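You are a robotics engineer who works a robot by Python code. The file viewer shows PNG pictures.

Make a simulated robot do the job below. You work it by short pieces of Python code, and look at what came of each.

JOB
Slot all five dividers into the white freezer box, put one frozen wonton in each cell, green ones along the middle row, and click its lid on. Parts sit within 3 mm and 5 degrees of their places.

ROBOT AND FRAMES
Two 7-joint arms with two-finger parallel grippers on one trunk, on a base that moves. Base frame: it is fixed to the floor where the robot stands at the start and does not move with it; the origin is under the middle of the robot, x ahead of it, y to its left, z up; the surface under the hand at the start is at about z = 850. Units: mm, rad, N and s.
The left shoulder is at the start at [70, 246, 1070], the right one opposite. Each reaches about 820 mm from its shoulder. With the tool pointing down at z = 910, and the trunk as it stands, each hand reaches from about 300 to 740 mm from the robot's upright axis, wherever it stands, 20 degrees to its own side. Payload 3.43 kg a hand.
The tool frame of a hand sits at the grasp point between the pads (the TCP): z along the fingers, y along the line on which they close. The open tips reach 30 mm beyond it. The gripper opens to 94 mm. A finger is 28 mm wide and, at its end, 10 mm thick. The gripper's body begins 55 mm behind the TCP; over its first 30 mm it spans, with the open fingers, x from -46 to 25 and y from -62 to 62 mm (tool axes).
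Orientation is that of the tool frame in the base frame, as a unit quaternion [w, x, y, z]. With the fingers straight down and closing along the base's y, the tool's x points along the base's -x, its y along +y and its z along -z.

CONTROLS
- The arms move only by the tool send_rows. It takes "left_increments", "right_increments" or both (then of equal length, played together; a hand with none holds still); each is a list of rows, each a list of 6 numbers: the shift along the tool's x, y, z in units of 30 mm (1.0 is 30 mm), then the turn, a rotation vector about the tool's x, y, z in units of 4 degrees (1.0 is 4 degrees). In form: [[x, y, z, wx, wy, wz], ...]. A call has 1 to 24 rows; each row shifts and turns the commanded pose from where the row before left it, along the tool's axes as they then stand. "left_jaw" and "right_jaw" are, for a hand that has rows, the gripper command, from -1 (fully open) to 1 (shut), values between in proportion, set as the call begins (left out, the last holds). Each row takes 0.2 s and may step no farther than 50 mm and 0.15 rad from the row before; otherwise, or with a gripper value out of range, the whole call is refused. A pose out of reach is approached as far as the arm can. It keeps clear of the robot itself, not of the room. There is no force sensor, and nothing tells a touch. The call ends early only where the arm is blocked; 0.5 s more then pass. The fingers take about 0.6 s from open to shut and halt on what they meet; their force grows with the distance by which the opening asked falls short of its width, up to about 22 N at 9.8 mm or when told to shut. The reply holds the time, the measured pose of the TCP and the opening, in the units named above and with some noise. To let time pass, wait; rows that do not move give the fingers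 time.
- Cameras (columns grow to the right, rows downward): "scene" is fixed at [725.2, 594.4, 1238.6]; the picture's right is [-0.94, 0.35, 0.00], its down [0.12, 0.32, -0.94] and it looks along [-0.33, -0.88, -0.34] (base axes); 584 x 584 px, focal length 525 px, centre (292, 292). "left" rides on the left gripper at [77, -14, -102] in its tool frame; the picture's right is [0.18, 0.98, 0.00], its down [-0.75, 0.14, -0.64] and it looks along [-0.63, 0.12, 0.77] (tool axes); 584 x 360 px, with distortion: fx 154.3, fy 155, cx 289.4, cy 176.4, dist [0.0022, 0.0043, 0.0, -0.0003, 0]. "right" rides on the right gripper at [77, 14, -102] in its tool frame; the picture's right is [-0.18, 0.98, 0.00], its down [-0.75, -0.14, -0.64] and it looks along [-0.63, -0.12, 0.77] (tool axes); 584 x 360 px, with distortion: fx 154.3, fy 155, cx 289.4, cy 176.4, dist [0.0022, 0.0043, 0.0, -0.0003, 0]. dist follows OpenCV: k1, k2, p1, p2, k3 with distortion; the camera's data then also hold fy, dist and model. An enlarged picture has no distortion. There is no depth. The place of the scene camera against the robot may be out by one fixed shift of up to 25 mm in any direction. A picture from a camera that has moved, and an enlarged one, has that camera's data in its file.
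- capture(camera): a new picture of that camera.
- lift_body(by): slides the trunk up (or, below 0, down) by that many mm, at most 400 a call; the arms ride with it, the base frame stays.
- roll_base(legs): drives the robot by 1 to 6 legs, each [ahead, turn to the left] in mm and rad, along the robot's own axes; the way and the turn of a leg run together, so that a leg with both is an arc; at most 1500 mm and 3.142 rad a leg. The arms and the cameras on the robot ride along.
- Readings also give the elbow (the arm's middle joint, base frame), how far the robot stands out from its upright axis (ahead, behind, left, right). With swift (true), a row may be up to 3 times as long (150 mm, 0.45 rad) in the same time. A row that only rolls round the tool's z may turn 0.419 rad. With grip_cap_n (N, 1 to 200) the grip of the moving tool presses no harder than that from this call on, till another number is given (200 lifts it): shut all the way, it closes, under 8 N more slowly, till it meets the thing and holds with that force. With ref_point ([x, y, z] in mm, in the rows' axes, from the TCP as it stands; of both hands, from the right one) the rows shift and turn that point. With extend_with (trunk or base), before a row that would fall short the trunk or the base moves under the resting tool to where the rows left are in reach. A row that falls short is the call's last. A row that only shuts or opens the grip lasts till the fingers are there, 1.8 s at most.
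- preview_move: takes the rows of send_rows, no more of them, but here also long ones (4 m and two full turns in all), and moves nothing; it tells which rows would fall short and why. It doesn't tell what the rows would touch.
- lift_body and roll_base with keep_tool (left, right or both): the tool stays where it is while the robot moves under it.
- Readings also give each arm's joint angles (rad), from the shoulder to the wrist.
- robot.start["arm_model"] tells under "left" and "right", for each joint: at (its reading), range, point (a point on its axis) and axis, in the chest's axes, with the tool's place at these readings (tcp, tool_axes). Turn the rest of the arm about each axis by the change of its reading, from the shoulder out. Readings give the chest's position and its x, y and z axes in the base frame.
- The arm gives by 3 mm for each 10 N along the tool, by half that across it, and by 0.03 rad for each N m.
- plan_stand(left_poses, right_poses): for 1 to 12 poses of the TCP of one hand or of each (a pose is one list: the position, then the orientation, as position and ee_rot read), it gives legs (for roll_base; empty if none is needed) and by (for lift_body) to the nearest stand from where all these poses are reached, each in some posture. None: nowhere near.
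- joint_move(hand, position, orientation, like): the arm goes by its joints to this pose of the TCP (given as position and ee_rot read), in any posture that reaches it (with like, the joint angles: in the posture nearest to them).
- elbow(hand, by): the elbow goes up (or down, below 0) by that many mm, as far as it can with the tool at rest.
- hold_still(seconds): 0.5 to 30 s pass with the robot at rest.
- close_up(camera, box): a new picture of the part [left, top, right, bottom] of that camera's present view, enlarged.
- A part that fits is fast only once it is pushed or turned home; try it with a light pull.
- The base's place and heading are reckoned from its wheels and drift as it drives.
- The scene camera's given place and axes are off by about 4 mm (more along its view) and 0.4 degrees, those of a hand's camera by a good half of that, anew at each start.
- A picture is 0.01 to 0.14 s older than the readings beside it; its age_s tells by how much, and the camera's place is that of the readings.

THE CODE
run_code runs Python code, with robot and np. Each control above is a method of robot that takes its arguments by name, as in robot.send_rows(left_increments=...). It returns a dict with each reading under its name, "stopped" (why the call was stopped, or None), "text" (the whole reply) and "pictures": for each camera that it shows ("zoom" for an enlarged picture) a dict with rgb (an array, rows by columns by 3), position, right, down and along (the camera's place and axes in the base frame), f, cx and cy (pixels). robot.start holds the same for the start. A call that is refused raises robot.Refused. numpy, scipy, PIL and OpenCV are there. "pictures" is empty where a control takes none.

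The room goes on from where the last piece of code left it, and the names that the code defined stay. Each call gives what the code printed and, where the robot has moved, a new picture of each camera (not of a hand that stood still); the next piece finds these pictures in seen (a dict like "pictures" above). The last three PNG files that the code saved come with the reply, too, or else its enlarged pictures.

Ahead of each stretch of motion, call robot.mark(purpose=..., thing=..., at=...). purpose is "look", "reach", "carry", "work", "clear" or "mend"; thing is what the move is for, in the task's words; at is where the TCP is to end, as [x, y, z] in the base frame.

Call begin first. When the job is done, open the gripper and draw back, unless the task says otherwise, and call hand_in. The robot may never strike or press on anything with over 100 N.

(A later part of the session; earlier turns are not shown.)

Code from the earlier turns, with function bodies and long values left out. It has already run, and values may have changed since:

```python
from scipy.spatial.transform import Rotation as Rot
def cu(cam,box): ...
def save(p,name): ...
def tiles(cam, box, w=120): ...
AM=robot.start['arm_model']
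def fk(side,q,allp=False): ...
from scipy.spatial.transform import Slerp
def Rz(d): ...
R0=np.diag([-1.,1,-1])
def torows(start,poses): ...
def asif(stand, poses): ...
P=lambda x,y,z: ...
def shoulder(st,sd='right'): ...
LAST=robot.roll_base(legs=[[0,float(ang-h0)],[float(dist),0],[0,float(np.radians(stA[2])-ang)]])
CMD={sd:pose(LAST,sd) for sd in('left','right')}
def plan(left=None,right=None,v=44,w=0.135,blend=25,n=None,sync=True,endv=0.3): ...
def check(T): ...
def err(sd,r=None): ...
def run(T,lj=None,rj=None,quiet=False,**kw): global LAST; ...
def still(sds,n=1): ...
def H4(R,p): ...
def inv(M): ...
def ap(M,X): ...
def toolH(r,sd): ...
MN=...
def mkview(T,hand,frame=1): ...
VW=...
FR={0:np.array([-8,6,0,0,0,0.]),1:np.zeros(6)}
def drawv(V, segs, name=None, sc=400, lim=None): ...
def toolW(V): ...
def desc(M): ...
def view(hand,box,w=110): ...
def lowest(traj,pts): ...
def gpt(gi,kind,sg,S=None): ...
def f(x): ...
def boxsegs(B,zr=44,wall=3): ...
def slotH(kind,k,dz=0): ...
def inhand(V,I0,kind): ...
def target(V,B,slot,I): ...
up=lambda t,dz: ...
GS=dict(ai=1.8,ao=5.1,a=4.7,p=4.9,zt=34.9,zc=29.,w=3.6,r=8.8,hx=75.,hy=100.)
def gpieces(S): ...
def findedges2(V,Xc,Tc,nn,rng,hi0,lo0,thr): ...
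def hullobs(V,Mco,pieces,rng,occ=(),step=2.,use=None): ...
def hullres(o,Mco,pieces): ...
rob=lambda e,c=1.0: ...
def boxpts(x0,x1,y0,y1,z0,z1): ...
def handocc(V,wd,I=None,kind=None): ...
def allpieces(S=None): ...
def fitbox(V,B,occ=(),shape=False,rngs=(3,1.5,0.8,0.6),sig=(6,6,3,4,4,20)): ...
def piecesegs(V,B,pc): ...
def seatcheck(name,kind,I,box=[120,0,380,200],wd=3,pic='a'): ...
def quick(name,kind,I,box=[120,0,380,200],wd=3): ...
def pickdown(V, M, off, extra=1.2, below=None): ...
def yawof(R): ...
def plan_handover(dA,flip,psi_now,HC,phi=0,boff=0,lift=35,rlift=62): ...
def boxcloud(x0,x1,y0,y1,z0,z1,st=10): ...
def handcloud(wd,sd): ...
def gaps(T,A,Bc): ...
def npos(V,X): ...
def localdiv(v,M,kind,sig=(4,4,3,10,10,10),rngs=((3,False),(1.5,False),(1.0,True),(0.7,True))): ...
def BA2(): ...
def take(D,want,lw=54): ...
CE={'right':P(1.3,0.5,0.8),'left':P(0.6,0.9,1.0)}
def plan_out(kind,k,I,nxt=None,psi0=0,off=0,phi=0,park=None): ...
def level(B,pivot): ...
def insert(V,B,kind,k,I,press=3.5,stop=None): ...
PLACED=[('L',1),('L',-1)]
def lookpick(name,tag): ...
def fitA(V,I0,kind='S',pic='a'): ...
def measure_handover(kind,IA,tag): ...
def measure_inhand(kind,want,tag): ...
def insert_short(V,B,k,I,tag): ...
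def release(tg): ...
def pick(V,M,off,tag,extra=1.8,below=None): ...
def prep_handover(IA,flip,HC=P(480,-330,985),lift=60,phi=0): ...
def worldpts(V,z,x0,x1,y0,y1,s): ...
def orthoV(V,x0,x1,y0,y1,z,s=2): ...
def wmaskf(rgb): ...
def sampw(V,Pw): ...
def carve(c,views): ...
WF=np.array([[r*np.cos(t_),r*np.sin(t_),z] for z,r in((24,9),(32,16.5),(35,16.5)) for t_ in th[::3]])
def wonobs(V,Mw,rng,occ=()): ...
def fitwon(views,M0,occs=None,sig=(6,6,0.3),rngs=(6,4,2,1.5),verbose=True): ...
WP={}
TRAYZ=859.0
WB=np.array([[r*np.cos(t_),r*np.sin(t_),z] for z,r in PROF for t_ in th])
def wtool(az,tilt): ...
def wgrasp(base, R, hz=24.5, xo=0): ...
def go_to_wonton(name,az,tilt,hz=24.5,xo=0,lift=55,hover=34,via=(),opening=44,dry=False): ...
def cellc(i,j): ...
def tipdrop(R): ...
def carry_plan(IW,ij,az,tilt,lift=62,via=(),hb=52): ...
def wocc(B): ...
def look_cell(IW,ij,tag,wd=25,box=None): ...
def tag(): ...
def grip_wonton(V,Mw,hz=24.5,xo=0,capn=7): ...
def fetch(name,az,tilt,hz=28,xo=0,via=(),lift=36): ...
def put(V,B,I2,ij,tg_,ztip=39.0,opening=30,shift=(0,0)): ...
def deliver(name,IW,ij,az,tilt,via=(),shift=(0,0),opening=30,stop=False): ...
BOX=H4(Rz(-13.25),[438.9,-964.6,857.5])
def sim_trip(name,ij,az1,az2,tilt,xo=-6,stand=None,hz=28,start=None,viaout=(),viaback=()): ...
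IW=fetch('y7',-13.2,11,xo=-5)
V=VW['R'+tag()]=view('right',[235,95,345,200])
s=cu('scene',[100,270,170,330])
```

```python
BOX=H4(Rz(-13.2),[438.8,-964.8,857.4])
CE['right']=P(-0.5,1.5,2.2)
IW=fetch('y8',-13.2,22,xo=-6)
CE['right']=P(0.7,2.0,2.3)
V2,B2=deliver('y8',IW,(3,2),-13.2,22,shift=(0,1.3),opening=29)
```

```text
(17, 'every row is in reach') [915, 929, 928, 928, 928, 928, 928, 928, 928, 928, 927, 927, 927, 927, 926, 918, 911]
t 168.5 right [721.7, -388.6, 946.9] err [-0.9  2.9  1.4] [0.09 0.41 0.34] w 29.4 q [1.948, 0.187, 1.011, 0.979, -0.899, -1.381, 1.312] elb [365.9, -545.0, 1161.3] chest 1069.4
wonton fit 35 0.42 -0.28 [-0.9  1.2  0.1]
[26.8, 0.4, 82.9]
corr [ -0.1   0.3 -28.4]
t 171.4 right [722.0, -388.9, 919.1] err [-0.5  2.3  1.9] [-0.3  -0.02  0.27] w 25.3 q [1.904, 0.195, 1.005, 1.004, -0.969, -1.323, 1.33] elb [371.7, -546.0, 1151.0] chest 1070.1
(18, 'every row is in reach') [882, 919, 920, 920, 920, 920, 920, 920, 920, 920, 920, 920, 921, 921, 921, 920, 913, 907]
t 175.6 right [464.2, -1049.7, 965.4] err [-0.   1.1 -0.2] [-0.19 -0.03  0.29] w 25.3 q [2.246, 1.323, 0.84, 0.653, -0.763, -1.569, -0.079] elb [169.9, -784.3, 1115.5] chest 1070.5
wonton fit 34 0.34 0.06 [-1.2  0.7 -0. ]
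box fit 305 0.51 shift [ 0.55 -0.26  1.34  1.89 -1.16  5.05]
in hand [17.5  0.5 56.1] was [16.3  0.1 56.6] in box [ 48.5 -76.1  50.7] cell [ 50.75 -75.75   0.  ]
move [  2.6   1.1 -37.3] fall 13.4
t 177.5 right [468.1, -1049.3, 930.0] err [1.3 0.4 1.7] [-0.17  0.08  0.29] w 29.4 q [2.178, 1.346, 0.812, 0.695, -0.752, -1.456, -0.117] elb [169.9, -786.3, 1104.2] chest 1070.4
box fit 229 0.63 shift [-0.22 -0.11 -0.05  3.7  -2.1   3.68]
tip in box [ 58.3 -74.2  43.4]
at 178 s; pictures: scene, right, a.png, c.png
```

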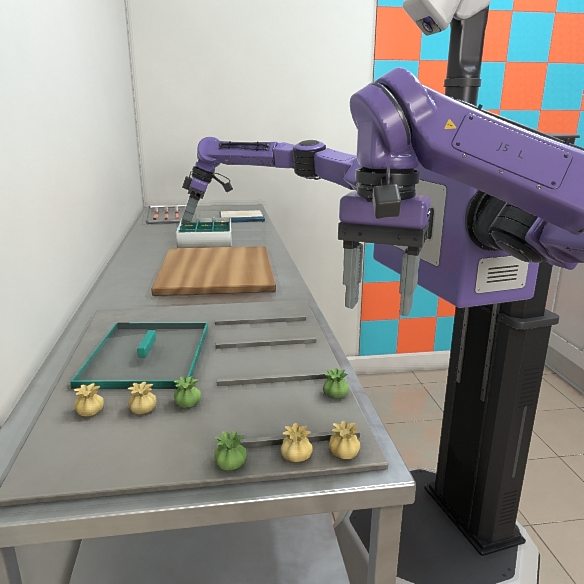

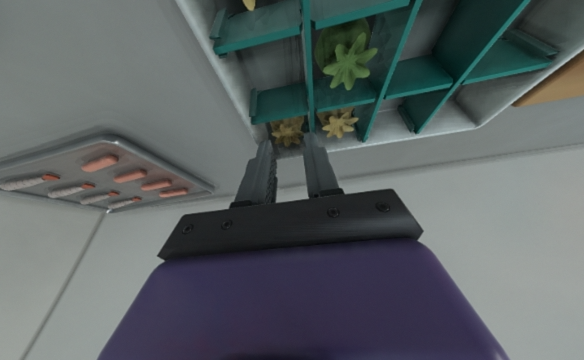

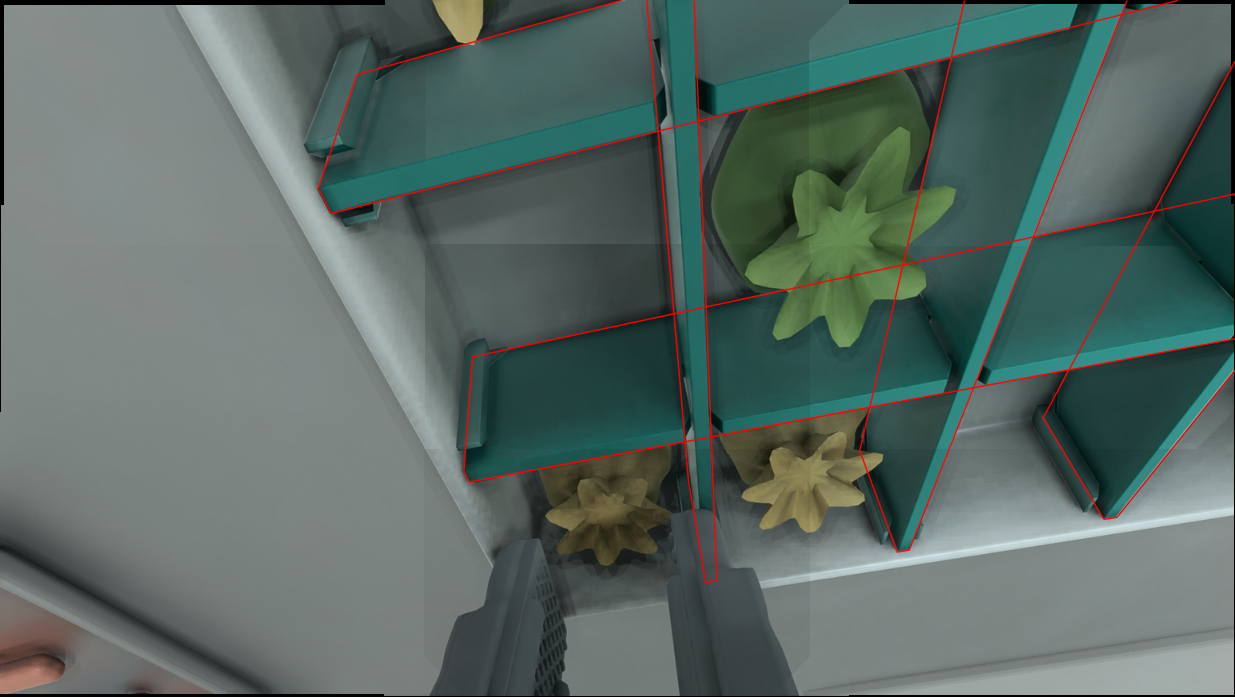

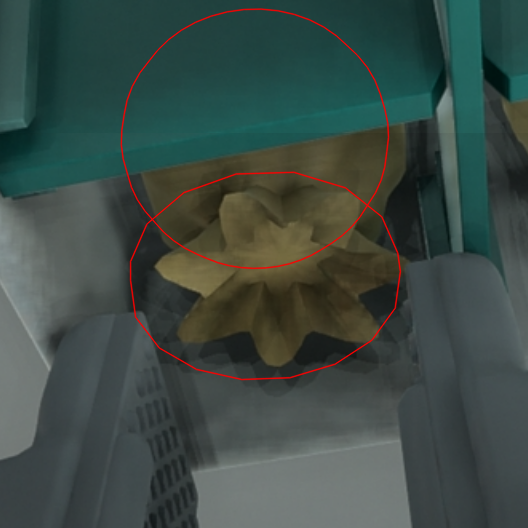

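```python
def axis_uw(u,w):
    a=np.radians(-11.3);return np.array([np.cos(a)*w-np.sin(a)*u,np.sin(a)*w+np.cos(a)*u])
def arcvia(sh,a,b,r=440,z=985,n=2):
    A=np.array(a[:2])-sh;Bv=np.array(b[:2])-sh;a0,a1=np.arctan2(A[1],A[0]),np.arctan2(Bv[1],Bv[0]);out=[]
    for s in np.linspace(0,1,n+2)[1:-1]:
        an=a0+(a1-a0)*s;out.append((s,P(*(sh+r*np.array([np.cos(an),np.sin(an)])),z)))
    return out
def sim2(name,ij,az2,tilt,stand,xo=-5,hz=28):
    sh=shoulder(stand);az1=np.degrees(np.arctan2(*(WP[name][:2]-sh)[::-1]))
    R1=wtool(az1,tilt);R2=wtool(az2,tilt)
    g,_=wgrasp(WP[name],R1,hz,xo);IWp=R1.T@(WP[name]-g)
    b=lambda h:(ap(BOX,cellc(*ij)+[0,0,h])-R2@IWp,R2)
    via=[(p,wtool(az1+(az2-az1)*s,tilt)) for s,p in arcvia(sh,g,b(0)[0],400)]
    ps=[via[0],(g+[0,0,46],R1),(g,R1),(g+[0,0,62],R1)]+via+[b(66),b(12),b(50)]+via[::-1]
    ps=[(CMD['right'][0]+[0,0,36],CMD['right'][1])]+asif(stand,ps)
    t_=robot.preview_move(right_increments=torows(CMD['right'],ps))['text']
    return 'ok' if t_.startswith('every') else t_[28:125]
x_,y_,h_=LAST['robot x, y, heading']
cands={'turn45':(x_,y_,33.7),'turn50':(x_,y_,38.7),'B2':(*axis_uw(-165,95),20.7),'B3':(*axis_uw(-205,95),28.7)}
jobs=[('g3',(3,1)),('g4',(1,1)),('g2',(0,1)),('y6',(0,2)),('y5',(1,2)),('y3',(0,0)),('y4',(1,0))]
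for cn,st in cands.items():
    sh=shoulder(st);print(cn,np.round(st),sh.round())
    for nm,ij in jobs:
        d1=np.linalg.norm(WP[nm][:2]-sh);d2=np.linalg.norm(ap(BOX,cellc(*ij))[:2]-sh)
        tl=int(np.ceil(np.degrees(np.arcsin(max(0,(d1-603)/190,(d2-600)/165)))))
        print('  ',nm,ij,int(d1),int(d2),tl,sim2(nm,ij,-103.2,tl,st))
```

```text
turn45 [  28. -260.   34.] [ 223. -426.]
   g3 (3, 1) 503 643 16 ok
   g4 (1, 1) 586 559 0 ok
   g2 (0, 1) 679 519 24 ok
   y6 (0, 2) 669 553 21 ok
   y5 (1, 2) 628 591 8 ok
   y3 (0, 0) 648 488 14 ok
   y4 (1, 0) 633 531 10 ok
turn50 [  28. -260.   39.] [ 237. -409.]
   g3 (3, 1) 481 656 20 ok
   g4 (1, 1) 564 570 0 ok
   g2 (0, 1) 656 529 17 ok
   y6 (0, 2) 647 562 14 ok
   y5 (1, 2) 606 601 1 ok
   y3 (0, 0) 626 500 7 ok
   y4 (1, 0) 611 543 3 ok
B2 [  61. -180.   21.] [ 213. -386.]
   g3 (3, 1) 472 685 32 ok
   g4 (1, 1) 567 600 1 ok
   g2 (0, 1) 652 560 16 ok
   y6 (0, 2) 655 593 16 ok
   y5 (1, 2) 610 631 12 ok
   y3 (0, 0) 618 530 5 ok
   y4 (1, 0) 601 572 0 ok
B3 [  53. -220.   29.] [ 233. -402.]
   g3 (3, 1) 477 664 23 ok
   g4 (1, 1) 563 578 0 ok
   g2 (0, 1) 653 537 16 ok
   y6 (0, 2) 647 570 14 ok
   y5 (1, 2) 605 609 4 ok
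   y3 (0, 0) 622 508 6 ok
   y4 (1, 0) 607 551 2 ok
at 178 s; pictures: scene
```

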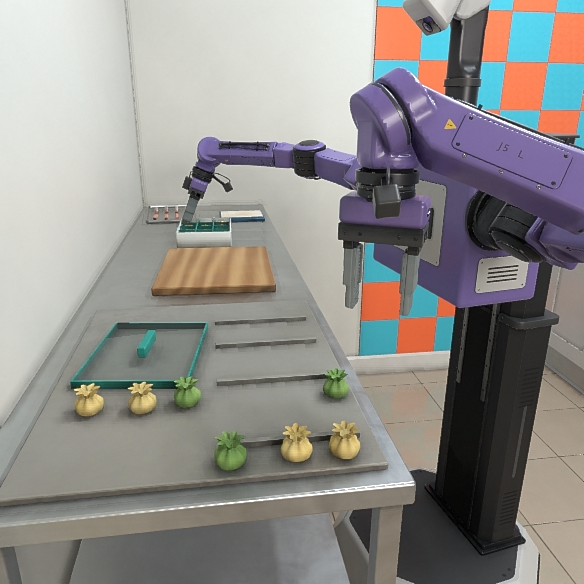

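```python
TURN=39.5
x_,y_,h_=LAST['robot x, y, heading'];ax=P(x_,y_,0)
R1=wtool(38,21);g,_=wgrasp(WP['g3'],R1,28,-6);hv=g+[0,0,48]
pre=(Rz(-TURN)@(hv-ax)+ax,Rz(-TURN)@R1)
p0,Rr=CMD['right']
T=plan(right=[(p0+[0,0,36],Rr),pre],v=47,w=0.14,blend=18);ck=check(T);print(ck,pre[0],lowest(T['right'],handcloud(30,'right')))
assert ck[1]=='every row is in reach'
robot.mark(purpose='reach',thing='green wonton',at=[float(v) for v in g])
run(T)
old={sd:toolH(LAST,sd) for sd in CMD};ob=LAST['robot x, y, heading']
LAST=robot.roll_base(legs=[[0,float(np.radians(TURN))]]);print(LAST['text'])
```

```text
(18, 'every row is in reach') [ 528.45434317 -308.68470154  964.76825888] [918, 930, 930, 930, 930, 930, 930, 930, 930, 930, 930, 930, 930, 930, 930, 930, 930, 930]
t 181.7 right [527.5, -307.4, 967.5] err [-1.   1.3  2.7] [0.14 0.38 0.13] w 29.4 q [2.192, 0.405, 1.141, 1.845, -1.011, -1.417, 1.763] elb [322.7, -602.5, 1217.9] chest 1070.1
t: 184.2
left_position: [106.3, 267.4, 1040.2]
left_ee_rot: [0.002, 0.705, 0.709, 0.002]
left_gripper_width: 53.7
left_joint angles: [2.19, 1.436, 1.408, 2.051, -0.302, -2.491, -0.606]
left_elbow: [-202.7, 230.5, 1104.0]
right_position: [439.7, 26.2, 967.0]
right_ee_rot: [0.169, -0.329, 0.927, 0.062]
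right_gripper_width: 29.4
right_joint angles: [2.194, 0.405, 1.14, 1.847, -1.012, -1.412, 1.761]
right_elbow: [476.6, -332.7, 1218.9]
trunk travel left (down, up): [-650.0, 190.0]
robot x, y, heading: [28.5, -259.4, 0.679]
stands out: [523.0, 272.0, 597.0, 404.0]
chest position: [29.3, -259.7, 1070.1]
chest axes: [[0.7779, 0.6284, -0.0002], [-0.6284, 0.7779, -0.0002], [0.0001, 0.0003, 1.0]]
at 184 s; pictures: scene, right, left
```

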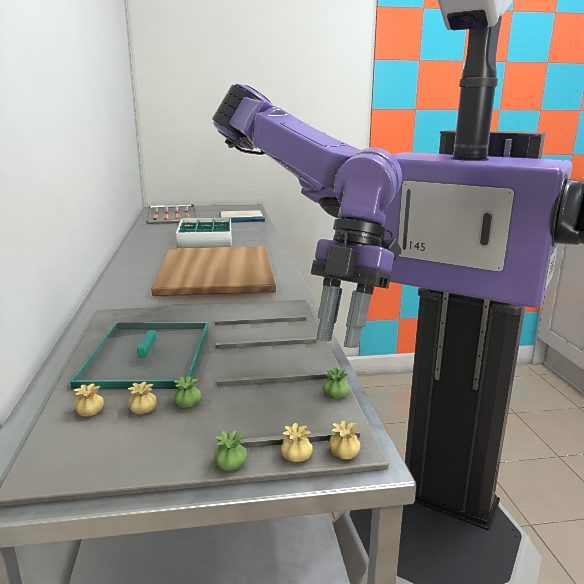

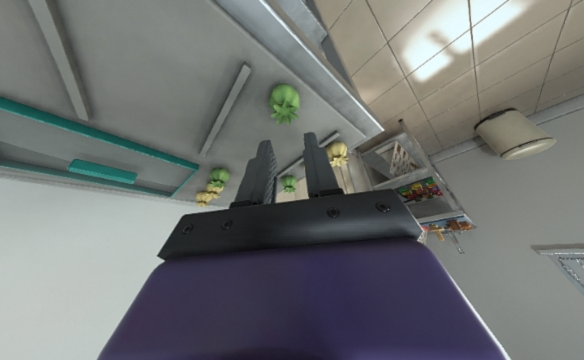

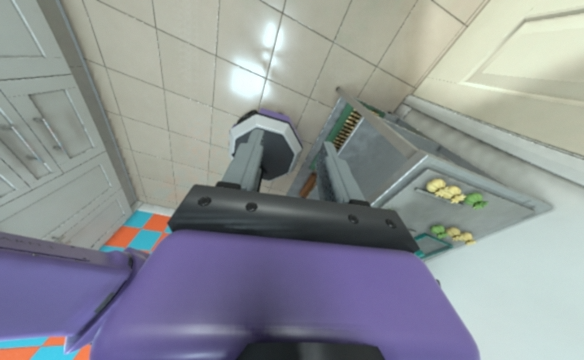

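```python
dth=np.degrees(np.arctan2(0.6284,0.7779)+0.0253)
for sd in CMD:
    p,R=CMD[sd];CMD[sd]=(Rz(dth)@(p-[28.7,-260.6,0])+[29.0,-259.6,0],Rz(dth)@R);print(sd,err(sd))
# from here on the old views belong to the frame before the turn
FR[2]=np.zeros(6)
def view(hand,box,w=110): return mkview(tiles(hand,box,w),hand,2)
V=VW['R60']=view('right',[130,70,370,210]);VL=VW['L60']=view('left',[400,165,510,255])
oc=handocc(V,29.4);found={}
for k in('g3','y3','g2','g4','y5'):
    Mw,n=fitwon([V],H4(np.eye(3),[*WP[k][:2],TRAYZ]),[oc],sig=(10,10,0.3),rngs=(9,6,3,2,1.5));found[k]=Mw[:3,3]
drawv(V,sum([piecesegs(V,H4(np.eye(3),found[k]),[WB]) for k in found],[]),'a',800)
```

```text
left (array([-1.2, -0.1,  0.2]), array([ 0.  , -0.32, -0.06]))
right (array([-1.1, -1.3,  2.2]), array([0.  , 0.34, 0.24]))
wonton fit 34 0.35 -0.2 [-4.4  7.   0.1]
wonton fit 9 0.07 0.01 [-4.5  9.   0. ]
wonton fit 46 0.26 -0.26 [-5.2  9.8  0.2]
wonton fit 44 0.27 -0.18 [-2.4  9.8  0.1]
wonton fit 23 0.63 -0.63 [-0.5 10.3  0.1]
at 184 s; pictures: a.png
```

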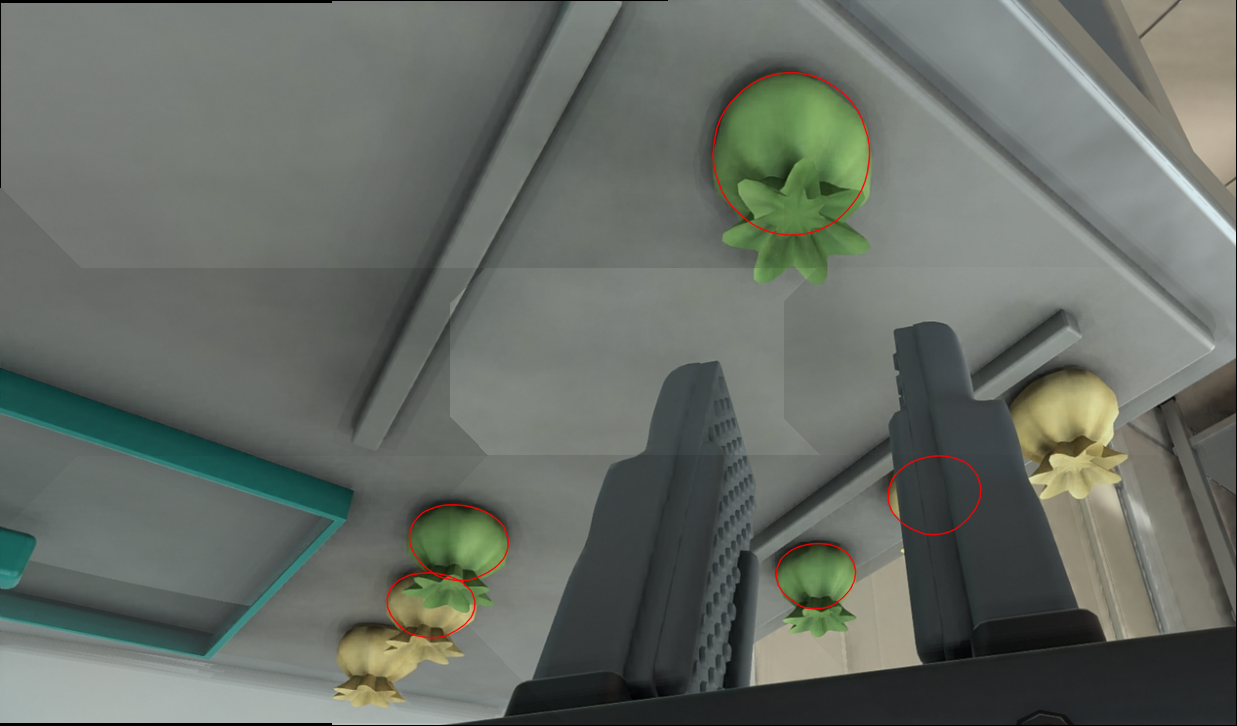

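```python
DRF=H4(np.eye(3),[29,-260,0])@H4(Rz(np.degrees(0.0160)),[0.3,0.2,0])@H4(np.eye(3),[-29,260,0])
for k in WP: WP[k]=ap(DRF,WP[k])
print({k:(found[k]-WP[k]).round(1) for k in found})
BOX=DRF@BOX;FR[1]=np.r_[DRF[:3,3],0,0,16.0]
SHO=shoulder((29,-259.6,38.93))
def grip_wonton(V,Mw,hz=24.5,xo=0,capn=7):
    TB=toolW(V);g,_=wgrasp(Mw[:3,3],TB[:3,:3],hz,xo)
    d=g-TB[:3,3];p0,Rr=CMD['right'];tg=(p0+d,Rr);print('corr',d.round(1))
    assert run(plan(right=[(p0+[d[0],d[1],d[2]+15],Rr),tg],v=16,blend=5,endv=0.2),quiet=True,rj=41)
    run(still(['right']),rj=0,grip_cap_n=capn)
    return inv(H4(TB[:3,:3],g))@Mw
IW=grip_wonton(V,H4(np.eye(3),found['g3']),28,-6)
def swing(a,b,az1,az2,t1,t2,r=410,n=3,z=None):
    out=[];ra=np.linalg.norm(a[:2]-SHO);rb=np.linalg.norm(b[:2]-SHO)
    A=a[:2]-SHO;Bv=b[:2]-SHO;a0,a1=np.arctan2(A[1],A[0]),np.arctan2(Bv[1],Bv[0])
    for s in np.linspace(0,1,9)[1:-1]:
        q=a[:2]+(b[:2]-a[:2])*s;dv=q-SHO;rr=np.linalg.norm(dv)
        rs=max(rr,0)+max(0,r-np.linalg.norm((a[:2]+b[:2])/2-SHO))*4*s*(1-s)*0.9
        out.append((P(*(SHO+dv/rr*rs),a[2]+(b[2]-a[2])*s),wtool(az1+(az2-az1)*s,t1+(t2-t1)*s)))
    return out
def aztilt(R): return yawof(R),np.degrees(np.arcsin(-R[2,0]))
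def carry_plan(IW,ij,az,tilt,lift=62,via=(),hb=52):
    R=wtool(az,tilt);base=ap(BOX,cellc(*ij)+[0,0,hb])
    hv=(base-R@IW[:3,3]-CE['right'],R)
    p0,Rr=CMD['right'];az1,t1=aztilt(Rr);a=p0+[0,0,lift];b=hv[0]+[0,0,14]
    sw=swing(a,b,az1,az,t1,tilt);d=(sw[-1][0]-b);d/=np.linalg.norm(d)
    T=plan(right=[(a,Rr)]+sw+[(b+d*40,R),hv],v=48,w=0.145,blend=18)
    ck=check(T);print(ck,min([int(ap(H4(R_,p),IW[:3,3])[2]) for p,R_ in T['right']][2:-2]))
    return T,hv,ck[1]=='every row is in reach'
T,hv,ok=carry_plan(IW,(3,1),-102.3,21);print([t[0].round().tolist() for t in T['right']])
```

```text
{'g3': array([-0.1,  0.1,  0.9]), 'y3': array([1.6, 0.5, 0.8]), 'g2': array([0.7, 0.1, 0.6]), 'g4': array([ 1.2, -0.2,  0.6]), 'y5': array([ 3.1, -0.7,  0.5])}
corr [  2.2   0.6 -48.9]
t 187.1 right [440.8, 26.9, 918.0] err [-2.2 -1.2  2.1] [-0.1   0.3   0.22] w 25.0 q [2.122, 0.386, 1.084, 1.864, -1.14, -1.323, 1.792] elb [480.9, -318.5, 1202.9] chest 1068.6
(28, 'every row is in reach') 919
[[443.0, 28.0, 941.0], [449.0, 18.0, 978.0], [468.0, -15.0, 978.0], [488.0, -51.0, 978.0], [509.0, -94.0, 978.0], [529.0, -136.0, 978.0], [546.0, -180.0, 978.0], [561.0, -225.0, 978.0], [575.0, -270.0, 978.0], [589.0, -315.0, 979.0], [596.0, -362.0, 979.0], [595.0, -409.0, 979.0], [594.0, -457.0, 979.0], [594.0, -504.0, 979.0], [593.0, -551.0, 979.0], [586.0, -598.0, 979.0], [573.0, -643.0, 979.0], [561.0, -689.0, 979.0], [548.0, -735.0, 979.0], [533.0, -780.0, 979.0], [517.0, -824.0, 979.0], [501.0, -869.0, 979.0], [485.0, -911.0, 979.0], [468.0, -953.0, 979.0], [460.0, -974.0, 980.0], [454.0, -986.0, 980.0], [443.0, -1010.0, 973.0], [435.0, -1029.0, 966.0]]
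at 187 s; pictures: scene, right
```

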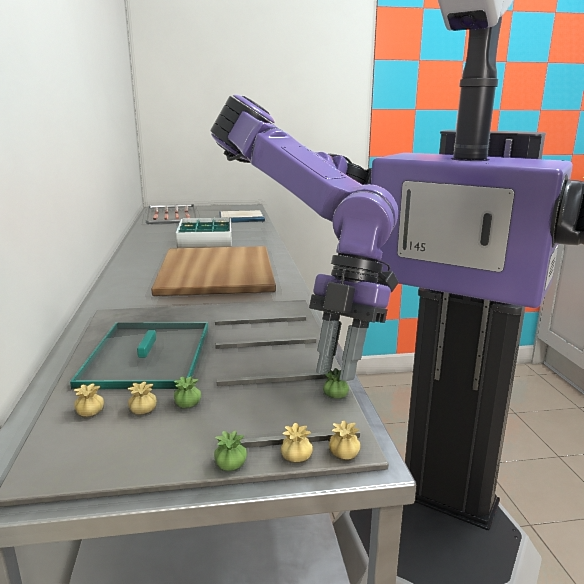

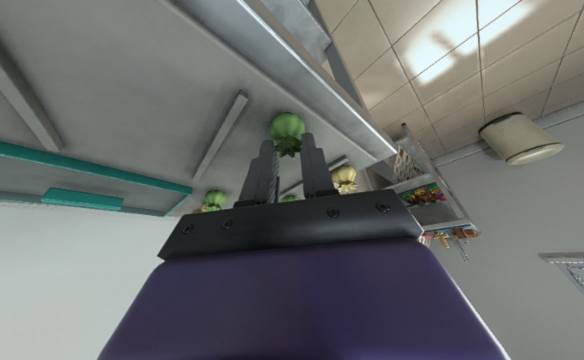

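```python
def fit24(wps,blend=18):
    T=plan(right=wps,v=48,w=0.145,blend=blend)
    if len(T['right'])>24: T=plan(right=wps,v=48,w=0.145,blend=blend,n=24)
    rows=np.array(torows(CMD['right'],T['right']));st=np.linalg.norm(rows[:,:3],axis=1).max()*30;rt=np.radians(np.linalg.norm(rows[:,3:],axis=1).max()*4)
    assert st<66 and rt<0.2,(st,rt)
    return T,({'swift':True} if st>49.9 or rt>0.149 else {}),(round(st),round(rt,3))
def carry_plan(IW,ij,az,tilt,lift=64,hb=52):
    R=wtool(az,tilt);base=ap(BOX,cellc(*ij)+[0,0,hb])
    hv=(base-R@IW[:3,3]-CE['right'],R)
    p0,Rr=CMD['right'];az1,t1=aztilt(Rr);a=p0+[0,0,lift];b=hv[0]+[0,0,14]
    sw=swing(a,b,az1,az,t1,tilt,r=390);d=(sw[-1][0]-b);d/=np.linalg.norm(d)
    T,kw,st=fit24([(a,Rr)]+sw+[(b+d*40,R),hv])
    ck=check(T);print(ck,st,[ap(H4(R_,p),IW[:3,3]).round().tolist() for p,R_ in T['right']][:3])
    return T,hv,ck[1]=='every row is in reach',kw
def look_cell(IW,ij,tg_,wd=25,rngs=(3,1.5,0.8,0.6)):
    Tn=H4(*CMD['right'][::-1]);Cn=Tn@MN['right']
    c=ap(inv(Cn)@BOX,boxpts(-78,78,-103,103,0,40));uv=c[:,:2]/np.maximum(c[:,2:],20)*154.5+[289.4,176.4]
    bx=[max(130,uv[:,0].min()),max(0,uv[:,1].min()),min(450,uv[:,0].max()),min(205,uv[:,1].max())]
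    bx=[min(bx[0],250),min(bx[1],90),max(bx[2],330),max(bx[3],180)]
    V=VW['R'+tg_]=view('right',bx,120);TB=toolW(V)
    oc=handocc(V,wd)
    if IW is not None:
        Mw,n=fitwon([V],TB@IW,[oc],sig=(3,3,0.3),rngs=(4,2,1.5));I2=inv(TB)@Mw;oc=oc+[ap(Mw,np.vstack([WB,WF]))]
    else: I2=None
    B=fitbox(V,BOX,oc+wocc(BOX),sig=(6,6,0.8,1.5,1.5,15),rngs=rngs)
    segs=piecesegs(V,B,allpieces())
    if IW is not None:
        print('in hand',I2[:3,3].round(1),'was',IW[:3,3].round(1),'in box',(inv(B)@Mw)[:3,3].round(1),'cell',cellc(*ij));segs+=piecesegs(V,Mw,[WB])
    drawv(V,segs,'a',600)
    return V,B,I2
CE['right']=P(0,0,2)
BAZ=yawof(BOX[:3,:3]@R0)-90;print(BAZ)
T,hv,ok,kw=carry_plan(IW,(3,1),BAZ,21);assert ok
robot.mark(purpose='carry',thing='green wonton',at=[float(v) for v in hv[0]])
run(T,**kw)
V,B,I2=look_cell(IW,(3,1),tag(),rngs=(6,4,3,1.5,0.8,0.6))
s=cu('scene',[160,170,250,260]);save(s,'b')
```

```text
-102.28326752779068
(24, 'every row is in reach') (54, np.float64(0.164)) [[447.0, 31.0, 887.0], [457.0, 11.0, 921.0], [477.0, -31.0, 921.0]]
t 192.5 right [436.7, -1027.6, 967.1] err [ 1.3 -1.   1.1] [0.04 0.09 0.3 ] w 24.8 q [1.894, 2.203, 2.115, 0.805, -1.869, -2.117, 1.503] elb [276.8, -694.8, 1035.7] chest 1068.7
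wonton fit 32 0.37 -0.05 [0.3 0.2 0. ]
box fit 127 0.41 shift [-0.75 -1.65  0.52  0.15 -0.9   2.96]
in hand [15.6 -0.1 56.8] was [15.9 -0.1 56.7] in box [  2.4 -75.5  50.2] cell [  0.   -75.75   0.  ]
at 193 s; pictures: scene, right, a.png, b.png
```

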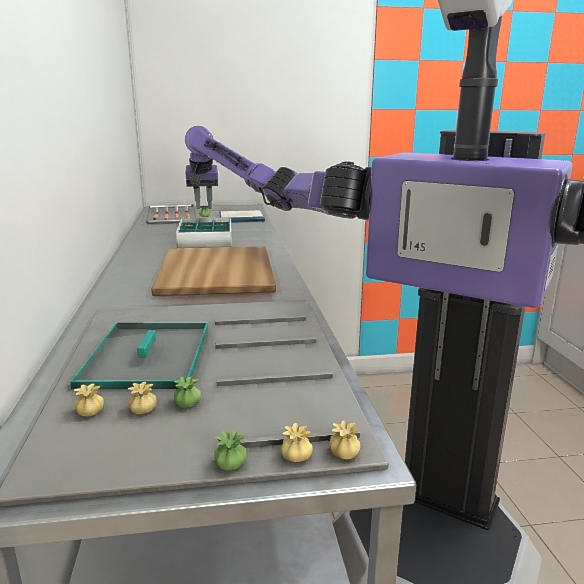

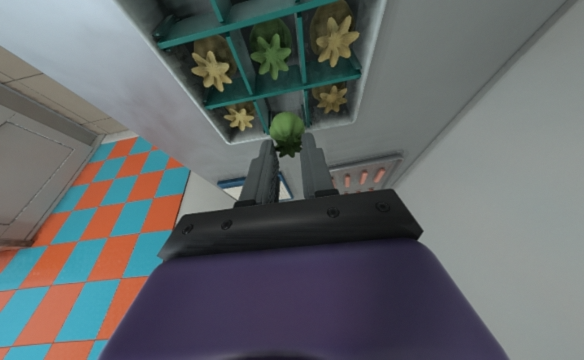

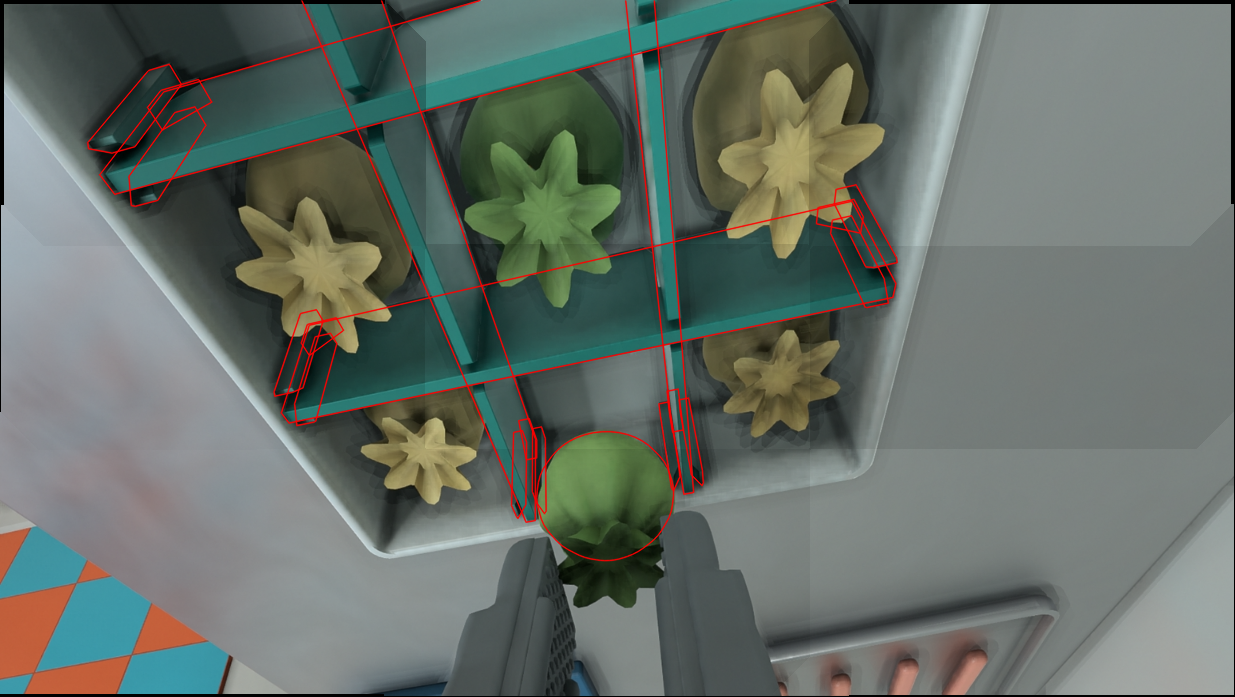

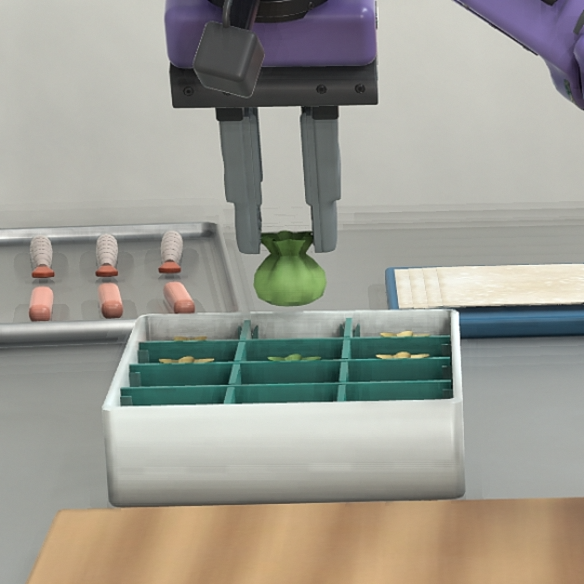

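```python
BOX=level(B,[0,-25,30]);BOX[2,3]=857.6;print(desc(BOX))
V2,B2=put(V,B,I2,(3,1),tag())
def reach_plan(name,az,tilt,hz=28,xo=0,lift=36,hover=30):
    R=wtool(az,tilt);g,_=wgrasp(WP[name],R,hz,xo);g=g-CE['right']
    p0,Rr=CMD['right'];az1,t1=aztilt(Rr);hv=(g+[0,0,hover],R);a=p0+[0,0,lift];b=hv[0]+[0,0,18]
    sw=swing(a,b,az1,az,t1,tilt,r=390);d=(sw[-1][0]-b);d/=np.linalg.norm(d)
    T,kw,st=fit24([(a,Rr)]+sw+[(b+d*40,R),hv]);ck=check(T);print(ck,st,lowest(T['right'],handcloud(30,'right')))
    return T,g,ck[1]=='every row is in reach',kw
def azof(name): return np.degrees(np.arctan2(*(WP[name][:2]-SHO)[::-1]))
print({k:(round(azof(k)),round(np.linalg.norm(WP[k][:2]-SHO))) for k in('g4','g2','y3','y4','y5','y6')})
print({ij:round(np.linalg.norm(ap(BOX,cellc(*ij))[:2]-SHO)) for ij in((1,1),(0,1),(0,0),(1,0),(0,2),(1,2))})
CE['right']=P(-1,0,2)
T,g,ok,kw=reach_plan('g4',10,0)
```

```text
([449.2, -959.4, 857.6], [[0.978, -0.21, -0.0], [0.21, 0.978, 0.0], [0.0, -0.0, 1.0]])
move [ -2.3   0.3 -36.8] fall 13.4
t 194.5 right [435.8, -1027.7, 929.1] err [ 2.7 -1.3 -0.1] [-0.12  0.25  0.18] w 29.8 q [2.016, 2.253, 2.0, 0.853, -1.929, -2.044, 1.482] elb [272.6, -692.7, 1012.0] chest 1072.9
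box fit 100 0.43 shift [-0.74 -0.28 -0.41 -1.28 -1.02  1.47]
tip in box [  1.1 -81.4  42.5]
{'g4': (44, 567), 'g2': (55, 659), 'y3': (61, 628), 'y4': (66, 614), 'y5': (40, 609), 'y6': (35, 650)}
{(1, 1): 571, (0, 1): 530, (0, 0): 500, (1, 0): 544, (0, 2): 562, (1, 2): 601}
(24, 'every row is in reach') (48, np.float64(0.142)) [920, 931, 931, 931, 930, 930, 930, 930, 930, 930, 931, 931, 931, 931, 931, 931, 931, 931, 931, 931, 931, 931, 922, 913]
at 195 s; pictures: scene, right, a.png, c.png
```

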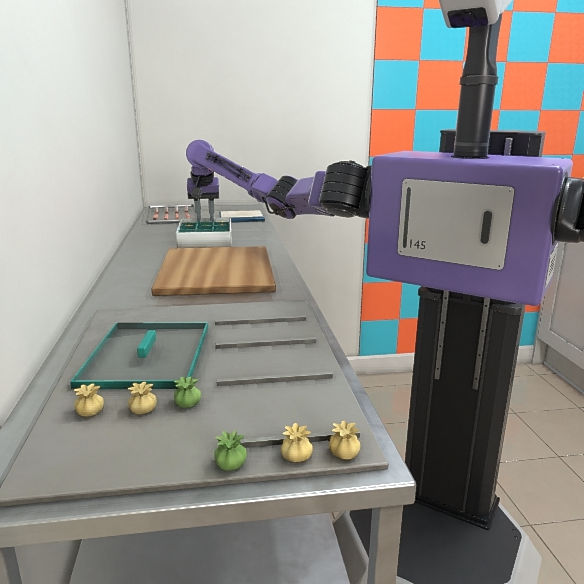

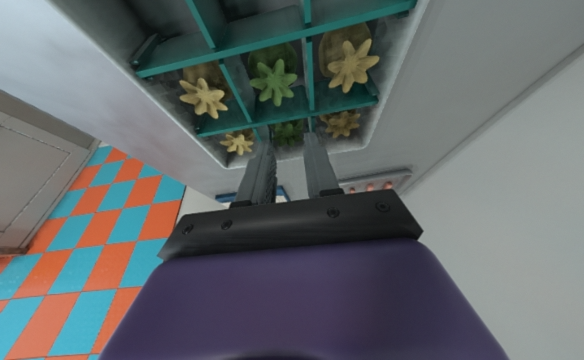

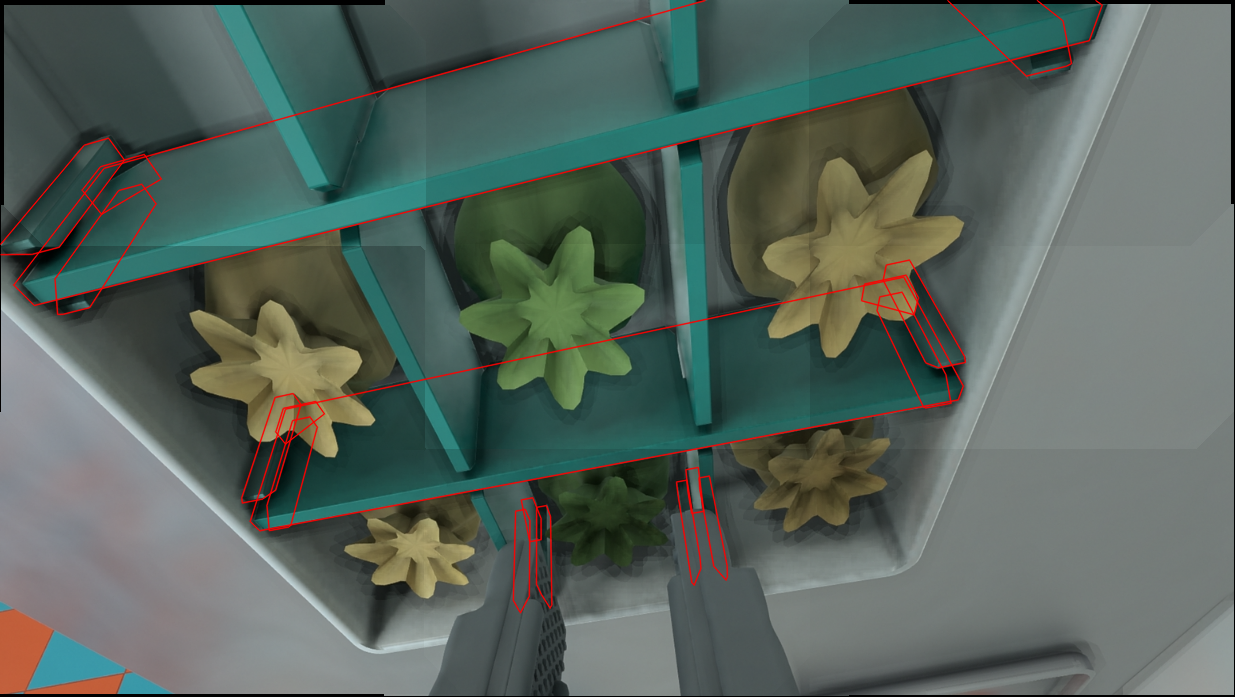

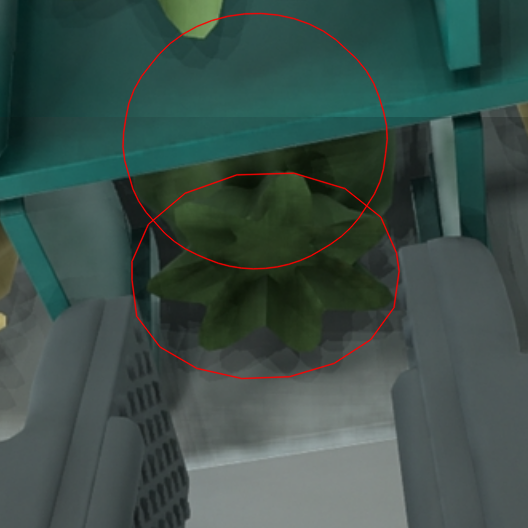

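```python
def allpieces(S=None):
    pc=list(gpieces(S or GS))
    for kind,k in PLACED:
        cuts=[-99.5,-50,0,50,99.5] if kind=='L' else [-74.5,-25,25,74.5]
        for a_,b_ in zip(cuts[:-1],cuts[1:]):
            v=ap(slotH(kind,k),boxpts(a_,b_,-19,19,-1.5,1.5));pc.append(np.vstack([v,v[:2]]))
    return np.array(pc)
def simik(q,traj,start):
    q=np.array(q,float);Hc=H4(Rz(38.93),[29,-259.6,1070]);out=[];lo,hi=np.array(AM['right']['range']).T
    prev_=start
    for p,R in traj:
        sl=Slerp([0,1],Rot.from_matrix([prev_[1],R]))
        for s in np.linspace(0,1,6)[1:]:
            Tt=inv(Hc)@H4(sl(s).as_matrix(),prev_[0]+(p-prev_[0])*s)
            for it in range(3):
                x,Rt=fk('right',q);J=np.zeros((6,7))
                for i in range(7):
                    dq=q.copy();dq[i]+=1e-4;x2,R2=fk('right',dq);J[:3,i]=(x2-x)/1e-4/300;J[3:,i]=Rot.from_matrix(R2@Rt.T).as_rotvec()/1e-4
                e=np.r_[(Tt[:3,3]-x)/300,Rot.from_matrix(Tt[:3,:3]@Rt.T).as_rotvec()]
                q=np.clip(q+J.T@np.linalg.solve(J@J.T+1e-4*np.eye(6),e),lo,hi)
        prev_=(p,R);out.append((q.copy(),ap(Hc,fk('right',q,True)[2][3])))
    return out
o=simik(LAST['right_joint angles'],T['right'],CMD['right'])
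for q,e in o[::2]: print(q.round(2),e.round())
```

```text
[ 1.97  2.23  2.08  0.85 -1.9  -2.12  1.51] [ 275. -692. 1023.]
[ 2.17  2.35  1.96  1.31 -1.58 -2.53  1.77] [ 256. -682.  975.]
[ 2.11  2.46  1.83  1.64 -1.18 -2.67  2.03] [ 227. -681.  971.]
[ 2.01  2.46  1.75  1.86 -0.97 -2.62  2.15] [ 219. -686.  988.]
[ 1.94  2.38  1.69  2.02 -0.87 -2.56  2.24] [ 239. -691. 1006.]
[ 1.89  2.21  1.65  2.1  -0.8  -2.49  2.33] [ 284. -691. 1025.]
[ 1.87  1.99  1.6   2.12 -0.77 -2.41  2.4 ] [ 345. -677. 1044.]
[ 1.87  1.72  1.54  2.07 -0.78 -2.31  2.41] [ 411. -641. 1065.]
[ 1.85  1.43  1.51  1.95 -0.79 -2.2   2.36] [ 468. -585. 1087.]
[ 1.8   1.13  1.52  1.75 -0.8  -2.11  2.25] [ 509. -509. 1103.]
[ 1.74  0.82  1.56  1.46 -0.79 -2.09  2.05] [ 526. -420. 1107.]
[ 1.68  0.54  1.61  1.13 -0.81 -2.1   1.82] [ 519. -339. 1100.]
at 195 s; pictures: none, as the robot has not moved
```

```python
def fetch(name,az,tilt,hz=28,xo=0):
    T,g,ok,kw=reach_plan(name,az,tilt,hz,xo);assert ok
    robot.mark(purpose='reach',thing=('green' if name[0]=='g' else 'yellow')+' wonton',at=[float(v) for v in g])
    assert run(T,**kw)
    wd=LAST['right_gripper_width']
    V=VW['R'+tag()]=view('right',[235,70,345,200])
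    Mw,n=fitwon([V],H4(np.eye(3),[*WP[name][:2],TRAYZ]),[handocc(V,wd)]);print(desc(inv(toolW(V))@Mw)[0])
    drawv(V,piecesegs(V,Mw,[WB,WF]),'b',700)
    assert n>=15
    return grip_wonton(V,Mw,hz,xo)
IW=fetch('g4',10,0)
CE['right']=P(1.5,-1,1.5)
BAZ=yawof(BOX[:3,:3]@R0)-90
T,hv,ok,kw=carry_plan(IW,(1,1),BAZ,0)
o=simik(LAST['right_joint angles'],T['right'],CMD['right'])
for q,e in o[1::3]: print(q.round(2),e.round())
```

```text
(24, 'every row is in reach') (48, np.float64(0.142)) [920, 931, 931, 931, 930, 930, 930, 930, 930, 930, 931, 931, 931, 931, 931, 931, 931, 931, 931, 931, 931, 931, 922, 913]
t 199.9 right [643.0, -11.9, 947.1] err [-2.3 -0.8  2.1] [-0.17  0.68 -0.02] w 29.8 q [1.646, 0.463, 1.656, 1.035, -0.834, -2.121, 1.81] elb [513.5, -318.1, 1088.3] chest 1067.1
wonton fit 27 0.16 0.05 [-0.6 -0.5 -0. ]
[-2.4, 0.3, 86.1]
corr [  1.7   0.5 -27.7]
t 202.9 right [644.4, -10.6, 918.1] err [-2.5  0.   0.8] [ 0.19  0.48 -0.02] w 25.3 q [1.609, 0.471, 1.635, 1.047, -0.892, -2.037, 1.765] elb [516.4, -317.4, 1081.1] chest 1067.1
(23, 'every row is in reach') (48, np.float64(0.141)) [[647.0, -11.0, 884.0], [647.0, -23.0, 922.0], [646.0, -70.0, 923.0]]
[ 1.72  0.49  1.63  1.05 -0.76 -2.17  1.86] [ 514. -326. 1111.]
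[ 1.8   0.99  1.55  1.58 -0.69 -2.16  2.22] [ 519. -471. 1111.]
[ 1.88  1.43  1.52  1.86 -0.63 -2.27  2.42] [ 467. -586. 1090.]
[ 1.91  1.84  1.58  1.97 -0.54 -2.48  2.54] [ 384. -659. 1055.]
[ 1.87  2.16  1.71  1.94 -0.48 -2.65  2.53] [ 296. -690. 1034.]
[ 1.85  2.36  1.81  1.75 -0.5  -2.76  2.47] [ 238. -695. 1025.]
[ 1.87  2.39  1.92  1.38 -0.64 -2.86  2.42] [ 231. -694. 1022.]
[ 1.99  2.26  2.08  1.01 -1.02 -2.86  2.24] [ 266. -692. 1017.]
at 203 s; pictures: scene, right, b.png
```

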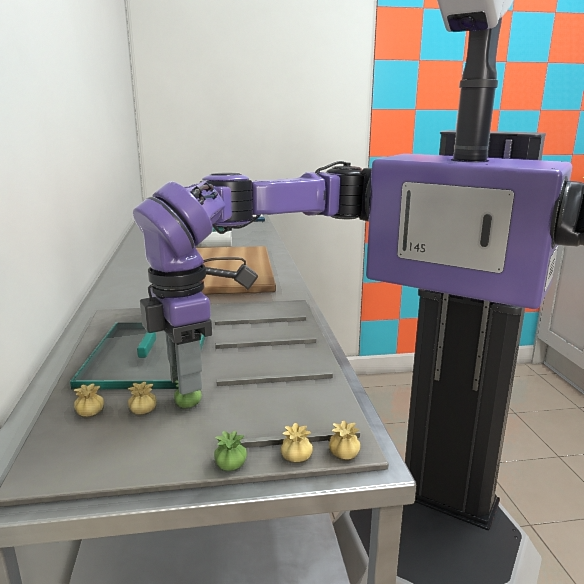

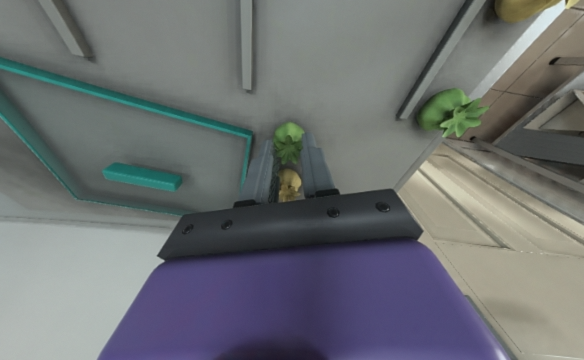

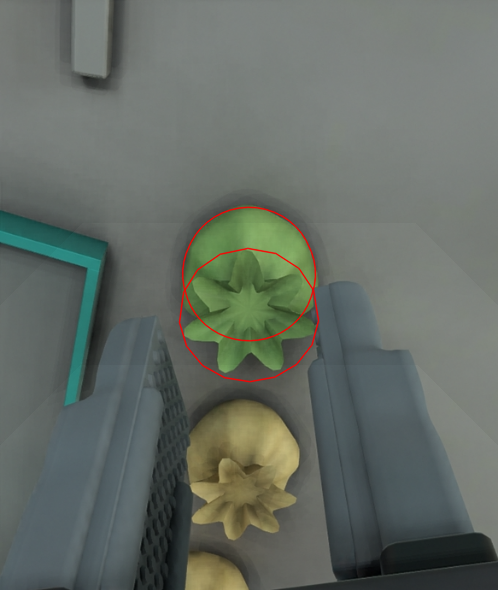

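```python
robot.mark(purpose='carry',thing='green wonton',at=[float(v) for v in hv[0]])
z0=LAST['chest position'][2]
LAST=robot.lift_body(by=62);print(LAST['stopped'],LAST['chest position'],LAST['right_position'],LAST['right_gripper_width'])
for sd in CMD: CMD[sd]=up(CMD[sd],62);print(err(sd))
def carry_plan(IW,ij,az,tilt,lift=64,hb=52):
    R=wtool(az,tilt);base=ap(BOX,cellc(*ij)+[0,0,hb])
    hv=(base-R@IW[:3,3]-CE['right'],R)
    p0,Rr=CMD['right'];az1,t1=aztilt(Rr);a=p0+[0,0,lift];b=hv[0]+[0,0,14]
    sw=swing(a,b,az1,az,t1,tilt,r=390);d=(sw[-1][0]-b);d/=np.linalg.norm(d)
    T,kw,st=fit24([(a,Rr)]*(lift>0)+sw+[(b+d*40,R),hv])
    ck=check(T);print(ck,st,[ap(H4(R_,p),IW[:3,3]).round().tolist() for p,R_ in T['right']][:3])
    return T,hv,ck[1]=='every row is in reach',kw
def deliver(name,IW,ij,az,tilt,shift=(0,0),opening=30,lift=64):
    assert 22<LAST['right_gripper_width']<28
    T,hv,ok,kw=carry_plan(IW,ij,az,tilt,lift);assert ok
    robot.mark(purpose='carry',thing=('green' if name[0]=='g' else 'yellow')+' wonton',at=[float(v) for v in hv[0]])
    assert run(T,**kw)
    assert 22<LAST['right_gripper_width']<28
    V,B,I2=look_cell(IW,ij,tag(),rngs=(4,2,1,0.6))
    assert np.abs(I2[:3,3]-IW[:3,3]).max()<3 and np.abs((inv(BOX)@B)[:3,3]).max()<4
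    return put(V,B,I2,ij,tag(),shift=shift,opening=opening)
assert np.abs(err('right')[0]).max()<6
V2,B2=deliver('g4',IW,(1,1),BAZ,0,lift=0)
```

```text
None [29.1, -260.1, 1131.0] [646.0, -11.9, 979.6] 25.3
(array([-0.8, -2. , -0.2]), array([ 0.08, -0.24, -0.06]))
(array([-0.9, -1.3,  0.3]), array([ 0.2 ,  0.36, -0.02]))
(22, 'every row is in reach') (47, np.float64(0.139)) [[647.0, -35.0, 921.0], [646.0, -79.0, 921.0], [645.0, -126.0, 921.0]]
t 209.7 right [454.2, -935.3, 969.2] err [ 1.2 -1.7  2.6] [0.03 0.32 0.26] w 25.3 q [1.749, 2.403, 1.744, 1.045, -1.065, -2.192, 1.836] elb [223.8, -698.5, 1105.8] chest 1136.1
wonton fit 19 0.2 0.07 [-0.5 -0.2 -0. ]
box fit 220 0.35 shift [ 0.5   0.35 -0.8   0.68  2.53 -3.31]
in hand [ 0.2 -0.1 58.5] was [-0.4  0.  58.5] in box [-0.4 24.8 52.4] cell [ 0. 25.  0.]
move [  0.4   0.1 -41.4] fall 11.0
t 211.6 right [454.7, -934.9, 928.5] err [ 1.3 -1.4  3.3] [0.03 0.32 0.26] w 30.3 q [1.833, 2.421, 1.66, 1.052, -1.157, -2.103, 1.778] elb [222.8, -693.9, 1084.5] chest 1134.1
box fit 185 0.48 shift [ 0.09  0.35  0.35 -0.93  3.27 -2.22]
tip in box [-0.2 25.  39.2]
at 212 s; pictures: scene, right, left, a.png, c.png
```

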